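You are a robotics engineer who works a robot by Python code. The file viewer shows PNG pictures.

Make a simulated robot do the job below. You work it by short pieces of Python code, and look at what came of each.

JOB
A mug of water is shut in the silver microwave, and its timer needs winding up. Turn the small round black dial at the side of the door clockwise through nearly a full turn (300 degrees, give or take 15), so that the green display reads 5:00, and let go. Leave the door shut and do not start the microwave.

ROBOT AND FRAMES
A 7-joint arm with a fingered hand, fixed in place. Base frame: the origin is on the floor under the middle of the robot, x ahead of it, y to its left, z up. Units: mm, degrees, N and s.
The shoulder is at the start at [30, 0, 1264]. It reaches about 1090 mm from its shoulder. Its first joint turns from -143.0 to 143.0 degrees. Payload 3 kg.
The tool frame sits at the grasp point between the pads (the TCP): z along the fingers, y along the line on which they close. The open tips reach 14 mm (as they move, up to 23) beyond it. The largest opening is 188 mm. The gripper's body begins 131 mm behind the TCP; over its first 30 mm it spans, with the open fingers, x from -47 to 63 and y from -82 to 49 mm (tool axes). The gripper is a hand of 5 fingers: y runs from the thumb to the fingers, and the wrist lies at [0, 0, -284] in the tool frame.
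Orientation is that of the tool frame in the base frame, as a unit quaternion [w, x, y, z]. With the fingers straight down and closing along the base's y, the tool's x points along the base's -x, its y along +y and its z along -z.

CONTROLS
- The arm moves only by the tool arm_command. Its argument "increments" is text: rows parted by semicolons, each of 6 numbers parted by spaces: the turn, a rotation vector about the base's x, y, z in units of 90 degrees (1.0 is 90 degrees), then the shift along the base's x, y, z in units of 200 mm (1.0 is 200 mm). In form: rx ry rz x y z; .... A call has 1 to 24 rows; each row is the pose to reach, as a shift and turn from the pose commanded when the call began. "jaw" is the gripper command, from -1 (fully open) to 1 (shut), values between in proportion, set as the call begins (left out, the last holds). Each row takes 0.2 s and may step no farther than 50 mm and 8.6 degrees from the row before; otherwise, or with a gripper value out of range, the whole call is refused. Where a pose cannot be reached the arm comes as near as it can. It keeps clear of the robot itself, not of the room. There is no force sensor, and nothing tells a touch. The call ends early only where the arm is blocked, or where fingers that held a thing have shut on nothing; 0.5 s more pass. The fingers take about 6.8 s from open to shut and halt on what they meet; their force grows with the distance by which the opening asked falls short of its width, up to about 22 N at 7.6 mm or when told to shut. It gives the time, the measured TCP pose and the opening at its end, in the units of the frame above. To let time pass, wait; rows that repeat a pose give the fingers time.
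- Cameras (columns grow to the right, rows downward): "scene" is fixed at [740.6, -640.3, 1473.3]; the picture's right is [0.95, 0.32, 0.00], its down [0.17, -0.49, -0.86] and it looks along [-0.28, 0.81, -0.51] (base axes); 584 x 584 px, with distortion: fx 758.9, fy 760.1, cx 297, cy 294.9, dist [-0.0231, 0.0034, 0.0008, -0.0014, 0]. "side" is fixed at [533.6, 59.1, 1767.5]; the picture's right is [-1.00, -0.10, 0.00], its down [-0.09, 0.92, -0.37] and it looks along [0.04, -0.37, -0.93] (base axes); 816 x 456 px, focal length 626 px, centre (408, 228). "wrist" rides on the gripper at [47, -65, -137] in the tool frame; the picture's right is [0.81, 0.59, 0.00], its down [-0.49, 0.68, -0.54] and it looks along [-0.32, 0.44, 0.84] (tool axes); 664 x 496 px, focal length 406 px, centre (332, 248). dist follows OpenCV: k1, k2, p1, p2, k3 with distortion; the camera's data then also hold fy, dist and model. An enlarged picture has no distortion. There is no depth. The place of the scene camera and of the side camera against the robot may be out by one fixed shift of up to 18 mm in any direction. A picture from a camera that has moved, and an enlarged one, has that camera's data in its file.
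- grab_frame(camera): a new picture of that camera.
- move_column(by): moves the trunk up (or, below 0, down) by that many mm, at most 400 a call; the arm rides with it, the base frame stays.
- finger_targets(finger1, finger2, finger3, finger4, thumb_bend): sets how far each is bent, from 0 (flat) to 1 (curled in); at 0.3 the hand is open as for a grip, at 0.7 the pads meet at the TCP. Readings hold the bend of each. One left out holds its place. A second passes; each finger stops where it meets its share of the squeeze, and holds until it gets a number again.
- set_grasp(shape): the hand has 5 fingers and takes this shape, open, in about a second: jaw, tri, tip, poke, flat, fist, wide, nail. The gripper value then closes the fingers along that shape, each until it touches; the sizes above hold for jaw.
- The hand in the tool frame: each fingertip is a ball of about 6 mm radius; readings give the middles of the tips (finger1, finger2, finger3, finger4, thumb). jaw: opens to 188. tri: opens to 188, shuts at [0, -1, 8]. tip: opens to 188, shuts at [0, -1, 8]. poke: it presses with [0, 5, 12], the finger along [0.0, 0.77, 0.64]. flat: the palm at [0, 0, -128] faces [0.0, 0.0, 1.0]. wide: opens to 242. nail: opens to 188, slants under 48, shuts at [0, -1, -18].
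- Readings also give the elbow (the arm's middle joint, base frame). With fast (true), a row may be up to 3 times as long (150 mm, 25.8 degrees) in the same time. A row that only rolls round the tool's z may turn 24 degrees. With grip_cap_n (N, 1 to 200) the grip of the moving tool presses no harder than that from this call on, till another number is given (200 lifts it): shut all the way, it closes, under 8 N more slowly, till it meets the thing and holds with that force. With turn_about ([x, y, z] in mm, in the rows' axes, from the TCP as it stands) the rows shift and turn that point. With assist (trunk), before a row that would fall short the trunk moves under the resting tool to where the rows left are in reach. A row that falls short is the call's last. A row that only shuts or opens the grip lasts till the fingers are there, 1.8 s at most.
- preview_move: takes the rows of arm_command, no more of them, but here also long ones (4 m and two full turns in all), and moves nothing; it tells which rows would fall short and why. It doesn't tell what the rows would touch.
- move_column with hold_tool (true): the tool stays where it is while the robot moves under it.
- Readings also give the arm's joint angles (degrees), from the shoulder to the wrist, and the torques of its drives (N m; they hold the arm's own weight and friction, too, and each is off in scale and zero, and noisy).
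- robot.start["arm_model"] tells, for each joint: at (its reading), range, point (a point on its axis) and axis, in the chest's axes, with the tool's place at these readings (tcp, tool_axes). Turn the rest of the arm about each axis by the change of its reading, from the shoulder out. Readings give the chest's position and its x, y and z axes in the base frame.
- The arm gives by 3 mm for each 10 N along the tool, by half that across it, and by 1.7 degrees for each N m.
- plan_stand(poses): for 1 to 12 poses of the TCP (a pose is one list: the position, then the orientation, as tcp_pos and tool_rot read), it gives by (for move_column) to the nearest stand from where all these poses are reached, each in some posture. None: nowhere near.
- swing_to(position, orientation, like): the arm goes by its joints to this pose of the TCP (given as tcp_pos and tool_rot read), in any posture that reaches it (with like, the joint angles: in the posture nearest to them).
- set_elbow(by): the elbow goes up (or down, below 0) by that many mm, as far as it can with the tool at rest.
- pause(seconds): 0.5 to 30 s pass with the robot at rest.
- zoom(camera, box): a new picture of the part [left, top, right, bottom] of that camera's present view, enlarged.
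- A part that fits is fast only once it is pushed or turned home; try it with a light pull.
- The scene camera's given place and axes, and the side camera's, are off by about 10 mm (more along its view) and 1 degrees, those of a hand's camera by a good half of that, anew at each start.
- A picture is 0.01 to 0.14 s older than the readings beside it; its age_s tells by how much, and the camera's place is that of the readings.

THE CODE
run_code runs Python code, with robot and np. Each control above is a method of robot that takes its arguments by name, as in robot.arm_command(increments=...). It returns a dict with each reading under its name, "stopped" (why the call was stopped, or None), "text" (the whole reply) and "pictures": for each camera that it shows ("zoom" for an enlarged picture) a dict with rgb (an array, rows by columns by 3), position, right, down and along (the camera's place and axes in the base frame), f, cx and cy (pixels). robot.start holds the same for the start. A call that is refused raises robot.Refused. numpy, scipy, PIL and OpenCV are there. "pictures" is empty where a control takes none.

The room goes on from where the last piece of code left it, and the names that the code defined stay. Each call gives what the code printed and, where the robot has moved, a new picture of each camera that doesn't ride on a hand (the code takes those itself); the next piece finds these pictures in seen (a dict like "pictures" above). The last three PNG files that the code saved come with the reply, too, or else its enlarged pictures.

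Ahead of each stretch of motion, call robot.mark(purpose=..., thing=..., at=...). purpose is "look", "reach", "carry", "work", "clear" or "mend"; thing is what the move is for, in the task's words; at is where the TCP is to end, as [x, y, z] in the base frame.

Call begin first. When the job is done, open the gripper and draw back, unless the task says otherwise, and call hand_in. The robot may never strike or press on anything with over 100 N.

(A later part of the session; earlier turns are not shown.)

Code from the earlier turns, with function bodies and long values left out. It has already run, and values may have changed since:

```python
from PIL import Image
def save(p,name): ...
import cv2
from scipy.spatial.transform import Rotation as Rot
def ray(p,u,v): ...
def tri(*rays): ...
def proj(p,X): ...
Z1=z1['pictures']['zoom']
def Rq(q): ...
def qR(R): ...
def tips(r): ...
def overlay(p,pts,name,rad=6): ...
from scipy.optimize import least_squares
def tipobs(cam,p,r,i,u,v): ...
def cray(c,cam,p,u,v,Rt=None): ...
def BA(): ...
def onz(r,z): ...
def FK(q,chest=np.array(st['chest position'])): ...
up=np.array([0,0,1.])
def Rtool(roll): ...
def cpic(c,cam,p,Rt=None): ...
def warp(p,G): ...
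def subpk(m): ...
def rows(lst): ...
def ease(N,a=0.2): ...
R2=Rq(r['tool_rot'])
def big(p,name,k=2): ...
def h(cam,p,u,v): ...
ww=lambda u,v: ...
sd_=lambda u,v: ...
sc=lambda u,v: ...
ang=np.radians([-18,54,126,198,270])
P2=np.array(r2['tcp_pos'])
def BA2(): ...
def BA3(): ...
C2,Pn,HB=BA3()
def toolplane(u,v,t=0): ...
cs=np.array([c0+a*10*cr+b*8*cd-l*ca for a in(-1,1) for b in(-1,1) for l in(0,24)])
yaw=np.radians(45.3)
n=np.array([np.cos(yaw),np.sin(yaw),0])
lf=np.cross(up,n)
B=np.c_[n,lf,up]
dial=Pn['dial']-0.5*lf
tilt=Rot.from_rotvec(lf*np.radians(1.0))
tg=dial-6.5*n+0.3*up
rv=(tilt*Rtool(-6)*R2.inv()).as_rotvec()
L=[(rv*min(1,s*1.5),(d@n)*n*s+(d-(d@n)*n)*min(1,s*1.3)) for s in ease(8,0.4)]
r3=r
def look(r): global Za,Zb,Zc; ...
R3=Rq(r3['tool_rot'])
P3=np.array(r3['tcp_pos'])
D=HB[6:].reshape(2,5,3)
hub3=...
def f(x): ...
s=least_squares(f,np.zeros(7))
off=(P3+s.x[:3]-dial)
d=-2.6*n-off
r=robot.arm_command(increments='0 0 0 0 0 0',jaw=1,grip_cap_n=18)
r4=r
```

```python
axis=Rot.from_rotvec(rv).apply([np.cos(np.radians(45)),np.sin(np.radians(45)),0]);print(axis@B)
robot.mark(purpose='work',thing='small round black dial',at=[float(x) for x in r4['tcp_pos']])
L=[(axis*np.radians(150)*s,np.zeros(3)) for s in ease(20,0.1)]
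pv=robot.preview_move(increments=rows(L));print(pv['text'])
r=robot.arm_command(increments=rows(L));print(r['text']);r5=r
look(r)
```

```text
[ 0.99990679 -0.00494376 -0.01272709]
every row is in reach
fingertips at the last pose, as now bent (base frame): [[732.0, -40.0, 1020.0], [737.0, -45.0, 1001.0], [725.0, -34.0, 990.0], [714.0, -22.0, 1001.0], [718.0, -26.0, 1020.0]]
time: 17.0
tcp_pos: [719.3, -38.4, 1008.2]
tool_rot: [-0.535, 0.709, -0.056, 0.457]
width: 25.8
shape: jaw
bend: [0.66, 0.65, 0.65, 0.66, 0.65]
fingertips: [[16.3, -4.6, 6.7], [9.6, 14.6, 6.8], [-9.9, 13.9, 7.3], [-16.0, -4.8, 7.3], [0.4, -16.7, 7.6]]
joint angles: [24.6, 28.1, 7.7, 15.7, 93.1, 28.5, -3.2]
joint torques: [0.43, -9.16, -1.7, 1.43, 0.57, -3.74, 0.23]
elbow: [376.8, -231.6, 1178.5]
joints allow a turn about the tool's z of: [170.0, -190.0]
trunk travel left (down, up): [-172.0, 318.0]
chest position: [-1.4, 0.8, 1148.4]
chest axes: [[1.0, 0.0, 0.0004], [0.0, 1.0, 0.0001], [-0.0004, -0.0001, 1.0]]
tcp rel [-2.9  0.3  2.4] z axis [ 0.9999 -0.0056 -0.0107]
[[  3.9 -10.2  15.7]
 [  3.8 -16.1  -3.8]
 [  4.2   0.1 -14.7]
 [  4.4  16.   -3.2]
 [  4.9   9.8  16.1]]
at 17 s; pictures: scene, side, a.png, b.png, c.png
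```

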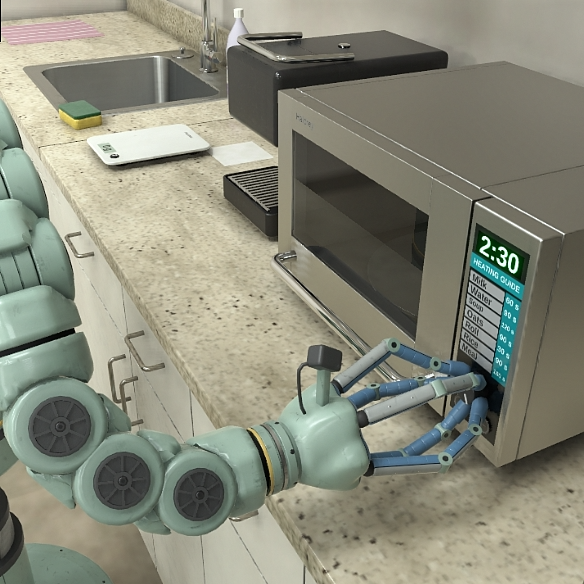

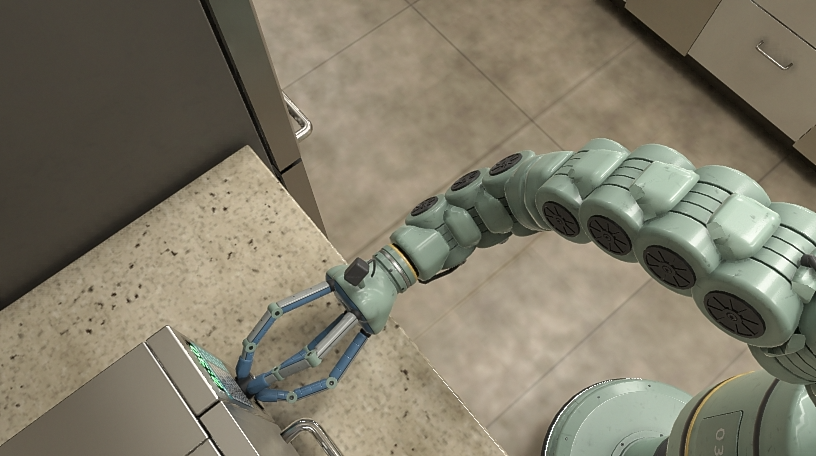

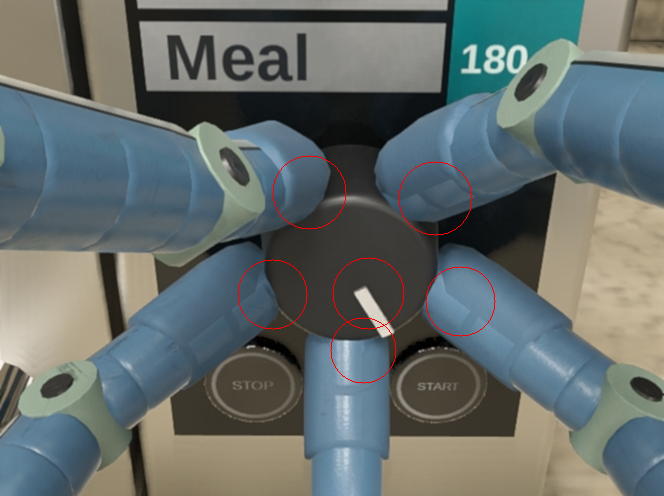

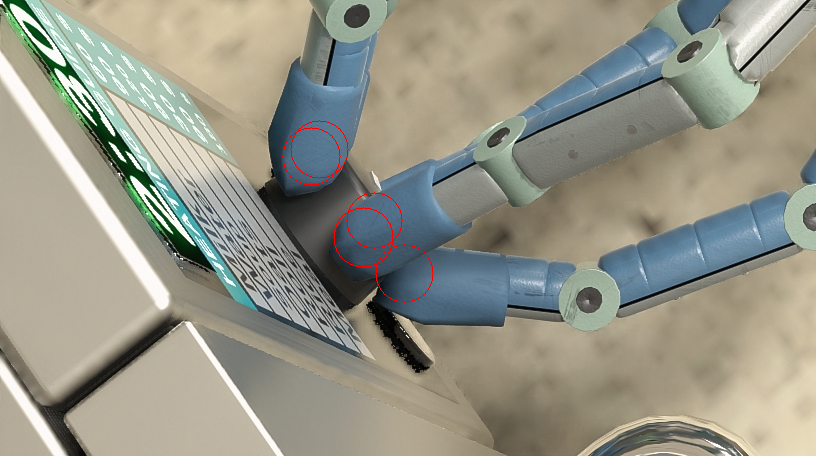

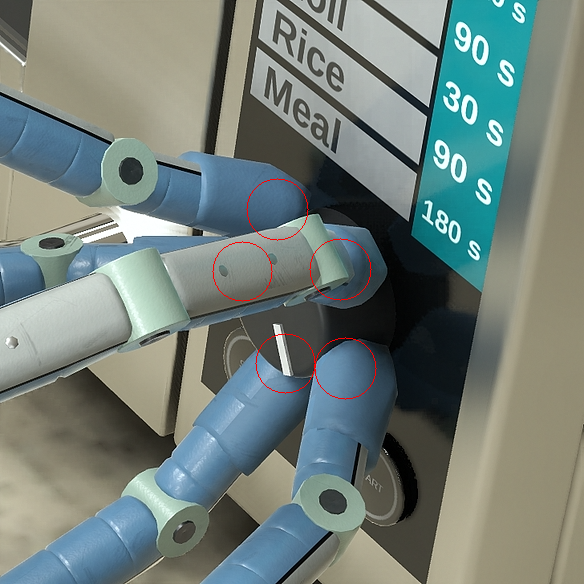

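```python
R5=Rq(r5['tool_rot']);P5=np.array(r5['tcp_pos'])
for cam,box,nm in(('scene',[280,320,380,420],'a.png'),('side',[320,240,400,310],'b.png')):
    p=cpic(C2,cam,robot.zoom(camera=cam,box=box)['pictures']['zoom']);im=np.asarray(p['rgb']).astype(np.uint8).copy()
    uv=[proj(p,P5+R5.apply(x)) for x in cs]
    for i in range(8):
        for j in (1,2,4):
            if not i&j: cv2.line(im,tuple(int(x) for x in uv[i]),tuple(int(x) for x in uv[i|j]),(255,0,0),1)
    Image.fromarray(im).save(nm)
Re=Rot.from_rotvec(axis*np.radians(150))*R5
print('lowest housing corner at end',((P5+Re.apply(cs)-dial)@B)[:,2].min(),'turned',np.degrees((R5*Rq(r4['tool_rot']).inv()).magnitude()))
```

```text
lowest housing corner at end -87.76976172998491 turned 149.96813075669593
at 17 s; pictures: a.png, b.png
```

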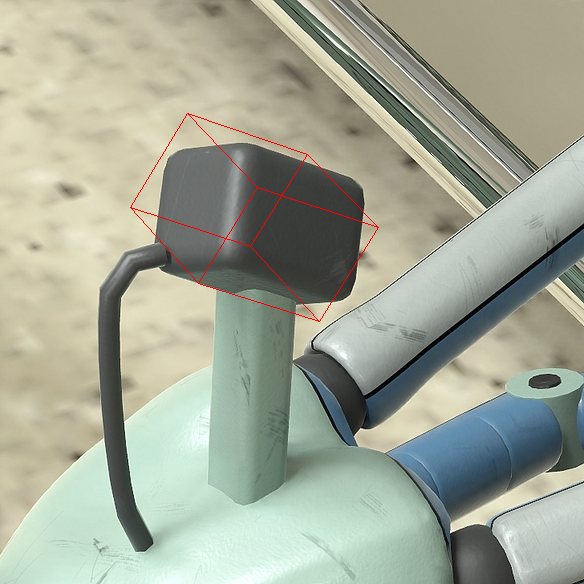

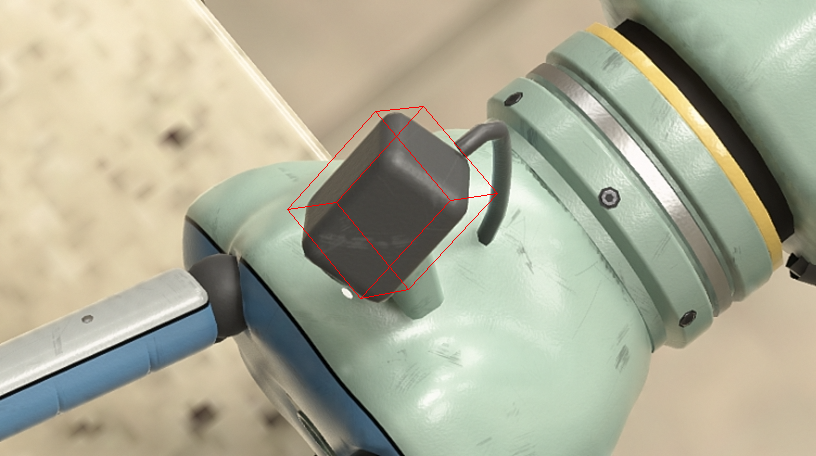

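```python
dd=0.7*lf+0.4*up-0.4*n
L=[(axis*np.radians(150)*s,dd*min(1,3*s)) for s in ease(20,0.1)]
pv=robot.preview_move(increments=rows(L));print(pv['text'])
assert 'every row is in reach' in pv['text']
r=robot.arm_command(increments=rows(L));print(r['text']);r6=r
look(r)
```

```text
every row is in reach
fingertips at the last pose, as now bent (base frame): [[723.0, -32.0, 990.0], [712.0, -21.0, 1004.0], [718.0, -27.0, 1022.0], [732.0, -41.0, 1020.0], [735.0, -44.0, 1000.0]]
time: 21.5
tcp_pos: [719.6, -38.8, 1007.8]
tool_rot: [0.581, -0.127, 0.7, 0.397]
width: 25.5
shape: jaw
bend: [0.66, 0.65, 0.65, 0.66, 0.65]
fingertips: [[16.3, -4.6, 6.7], [9.6, 14.6, 6.8], [-9.9, 13.9, 7.3], [-16.0, -4.8, 7.3], [0.4, -16.7, 7.6]]
joint angles: [30.1, 28.0, 3.3, 16.0, 96.6, 28.1, 145.7]
joint torques: [-0.58, -11.01, -4.03, 2.46, -0.23, 0.0, 0.25]
elbow: [374.2, -231.7, 1176.7]
joints allow a turn about the tool's z of: [20.0, -340.0]
trunk travel left (down, up): [-172.0, 318.0]
chest position: [-1.1, 0.8, 1148.4]
chest axes: [[1.0, 0.0, 0.0001], [0.0, 1.0, 0.0001], [-0.0001, -0.0001, 1.0]]
tcp rel [-3.  -0.2  2. ] z axis [ 0.9999 -0.0117 -0.0109]
[[  3.6   2.2 -14.8]
 [  4.   17.   -0.9]
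 [  4.6   8.4  16.7]
 [  4.3 -11.2  14.6]
 [  4.4 -15.3  -5.2]]
at 22 s; pictures: scene, side, a.png, b.png, c.png
```

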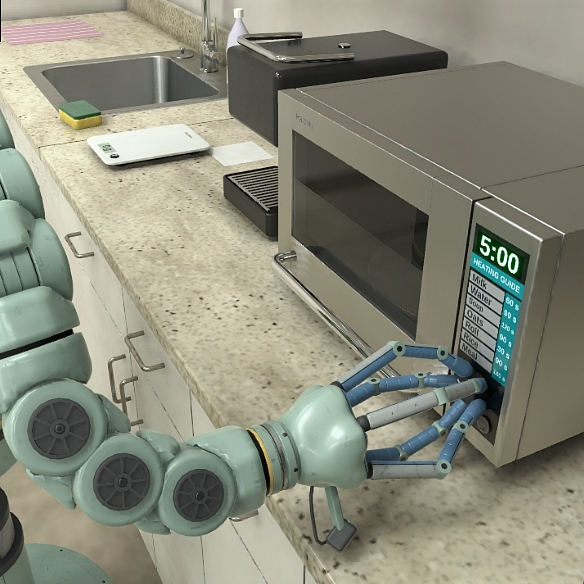

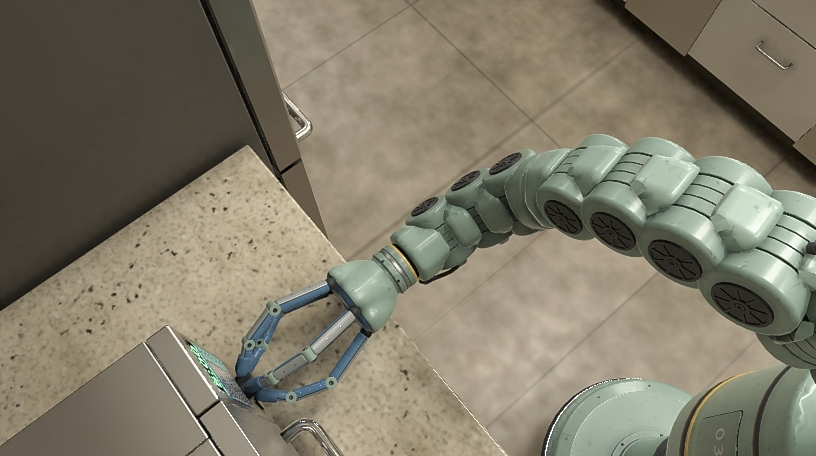

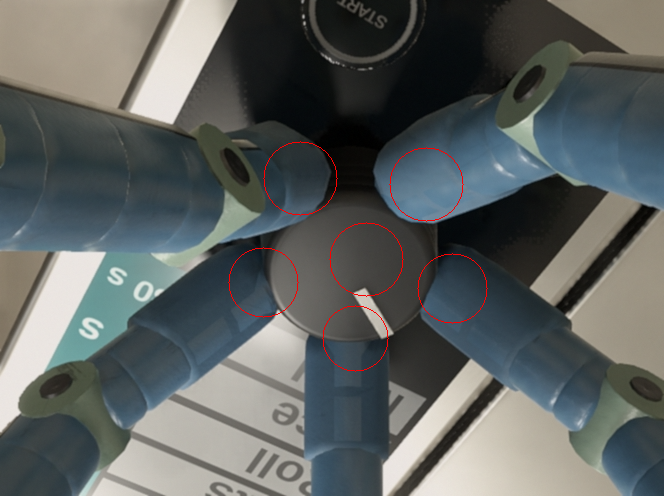

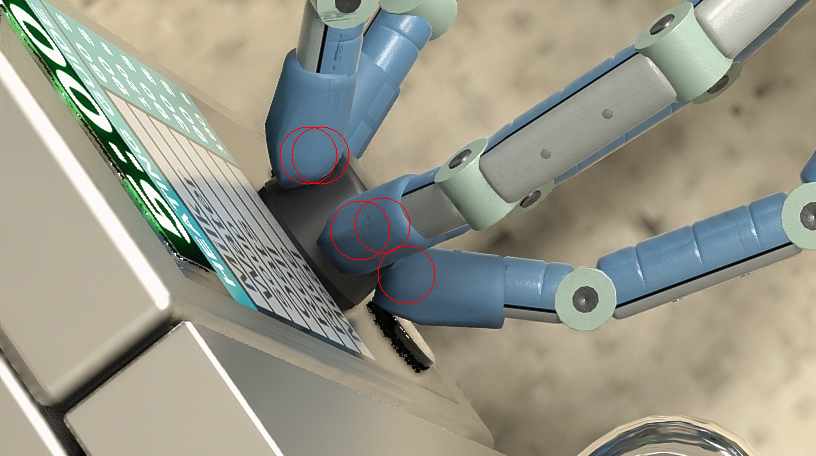

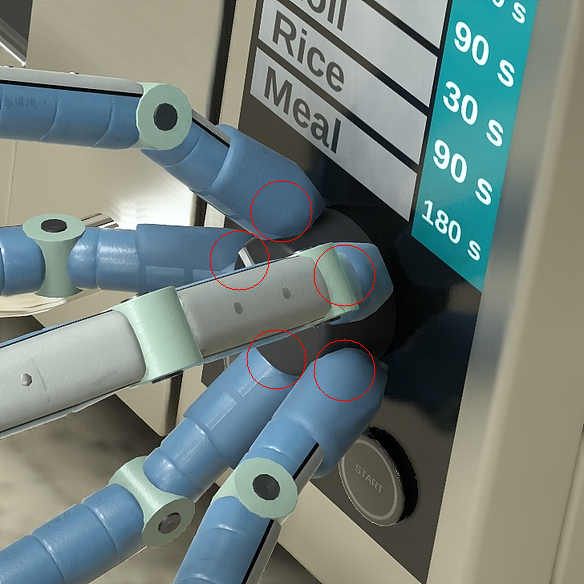

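```python
end=np.array(r6['tcp_pos'])-150*n+70*up
robot.mark(purpose='clear',thing='small round black dial',at=[float(x) for x in end])
r=robot.arm_command(increments='0 0 0 0 0 0',jaw=0.58);print(r['width'],r['tcp_pos'],r['stopped'])
assert r['width']>35
L=[(np.zeros(3),-150*n*s+70*up*(max(0,s-0.1)/0.9)**1.3) for s in ease(14,0.25)]
r=robot.arm_command(increments=rows(L),jaw=-1);print(r['text'])
```

```text
38.7 [718.3, -38.8, 1008.0] None
time: 26.2
tcp_pos: [613.2, -143.3, 1077.4]
tool_rot: [0.578, -0.13, 0.7, 0.399]
width: 187.4
shape: jaw
bend: [0.3, 0.3, 0.3, 0.3, 0.3]
fingertips: [[95.2, -31.6, 7.8], [59.6, 81.4, 7.2], [-58.8, 81.3, 7.6], [-95.3, -31.3, 7.8], [-0.2, -99.8, 8.2]]
joint angles: [44.5, 23.6, 6.3, 18.7, 77.7, 30.8, 148.1]
joint torques: [0.26, -15.62, -1.48, -1.2, 1.27, 1.05, 0.24]
elbow: [280.2, -317.2, 1251.5]
joints allow a turn about the tool's z of: [20.0, -330.0]
trunk travel left (down, up): [-172.0, 318.0]
chest position: [-1.0, 0.9, 1148.3]
chest axes: [[1.0, 0.0, 0.0], [0.0, 1.0, 0.0], [0.0, 0.0, 1.0]]
at 26 s; pictures: scene, side
```

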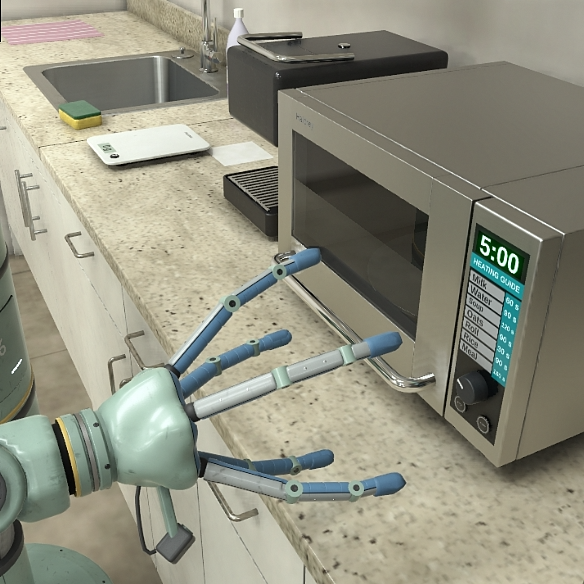

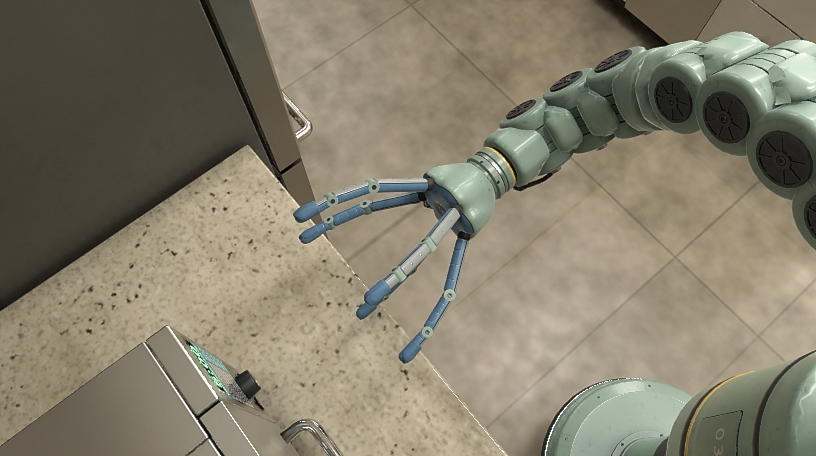

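```python
Zf=robot.zoom(camera='scene',box=[420,340,520,440])['pictures']['zoom'];save(Zf,'a.png')
save(robot.zoom(camera='scene',box=[270,60,584,480])['pictures']['zoom'],'b.png')
gx,gy=np.meshgrid(np.arange(-16,16,.1),np.arange(-16,16,.1))
for p in (Z1,Zf):
    q=cpic(C2,'scene',p);G=dial-1.4*n-gx[...,None]*lf+gy[...,None]*up;d=G-q['position'];z=d@q['along']
    g=cv2.remap(np.asarray(p['rgb']).mean(2).astype(np.float32),(q['cx']+q['f']*(d@q['right'])/z).astype(np.float32),(q['cy']+q['f']*(d@q['down'])/z).astype(np.float32),cv2.INTER_LINEAR)
    m=(g>215)&(np.hypot(gx,gy)<14.5);X=np.c_[gx[m],gy[m]];v=np.linalg.svd(X-X.mean(0),full_matrices=False)[2][0];v*=np.sign(v@X.mean(0))
    print('pointer, clockwise from top',round(np.degrees(np.arctan2(*v))%360,1))
```

```text
pointer, clockwise from top 0.5
pointer, clockwise from top 300.6
at 26 s; pictures: a.png, b.png
```

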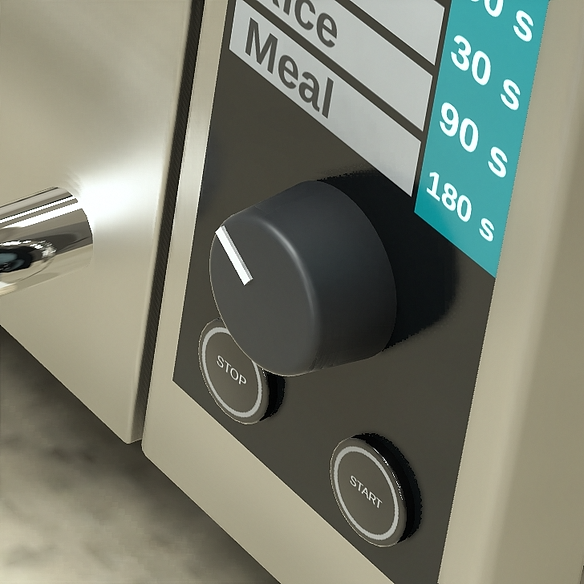

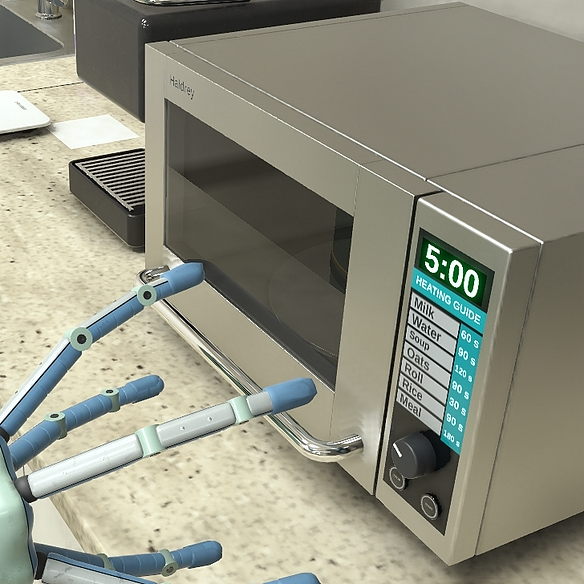

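```python
Wf=robot.grab_frame(camera='wrist')['pictures']['wrist'];save(Wf,'a.png')
save(robot.zoom(camera='scene',box=[360,170,540,350])['pictures']['zoom'],'b.png')
```

```text
at 26 s; pictures: a.png, b.png
```

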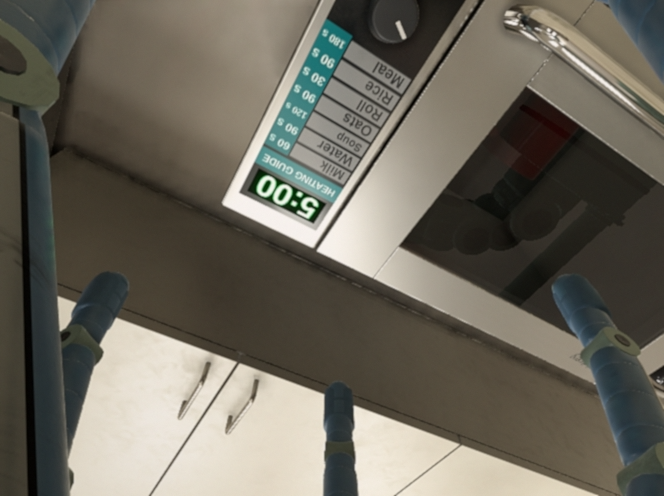

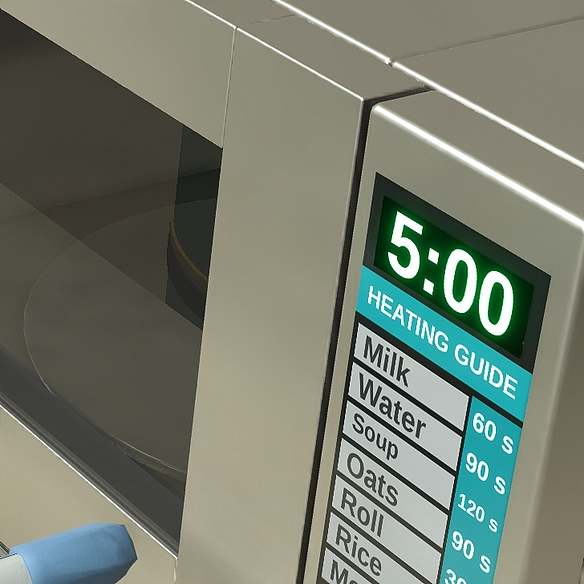

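Request:
hand_in()

```text
Handed in.
```

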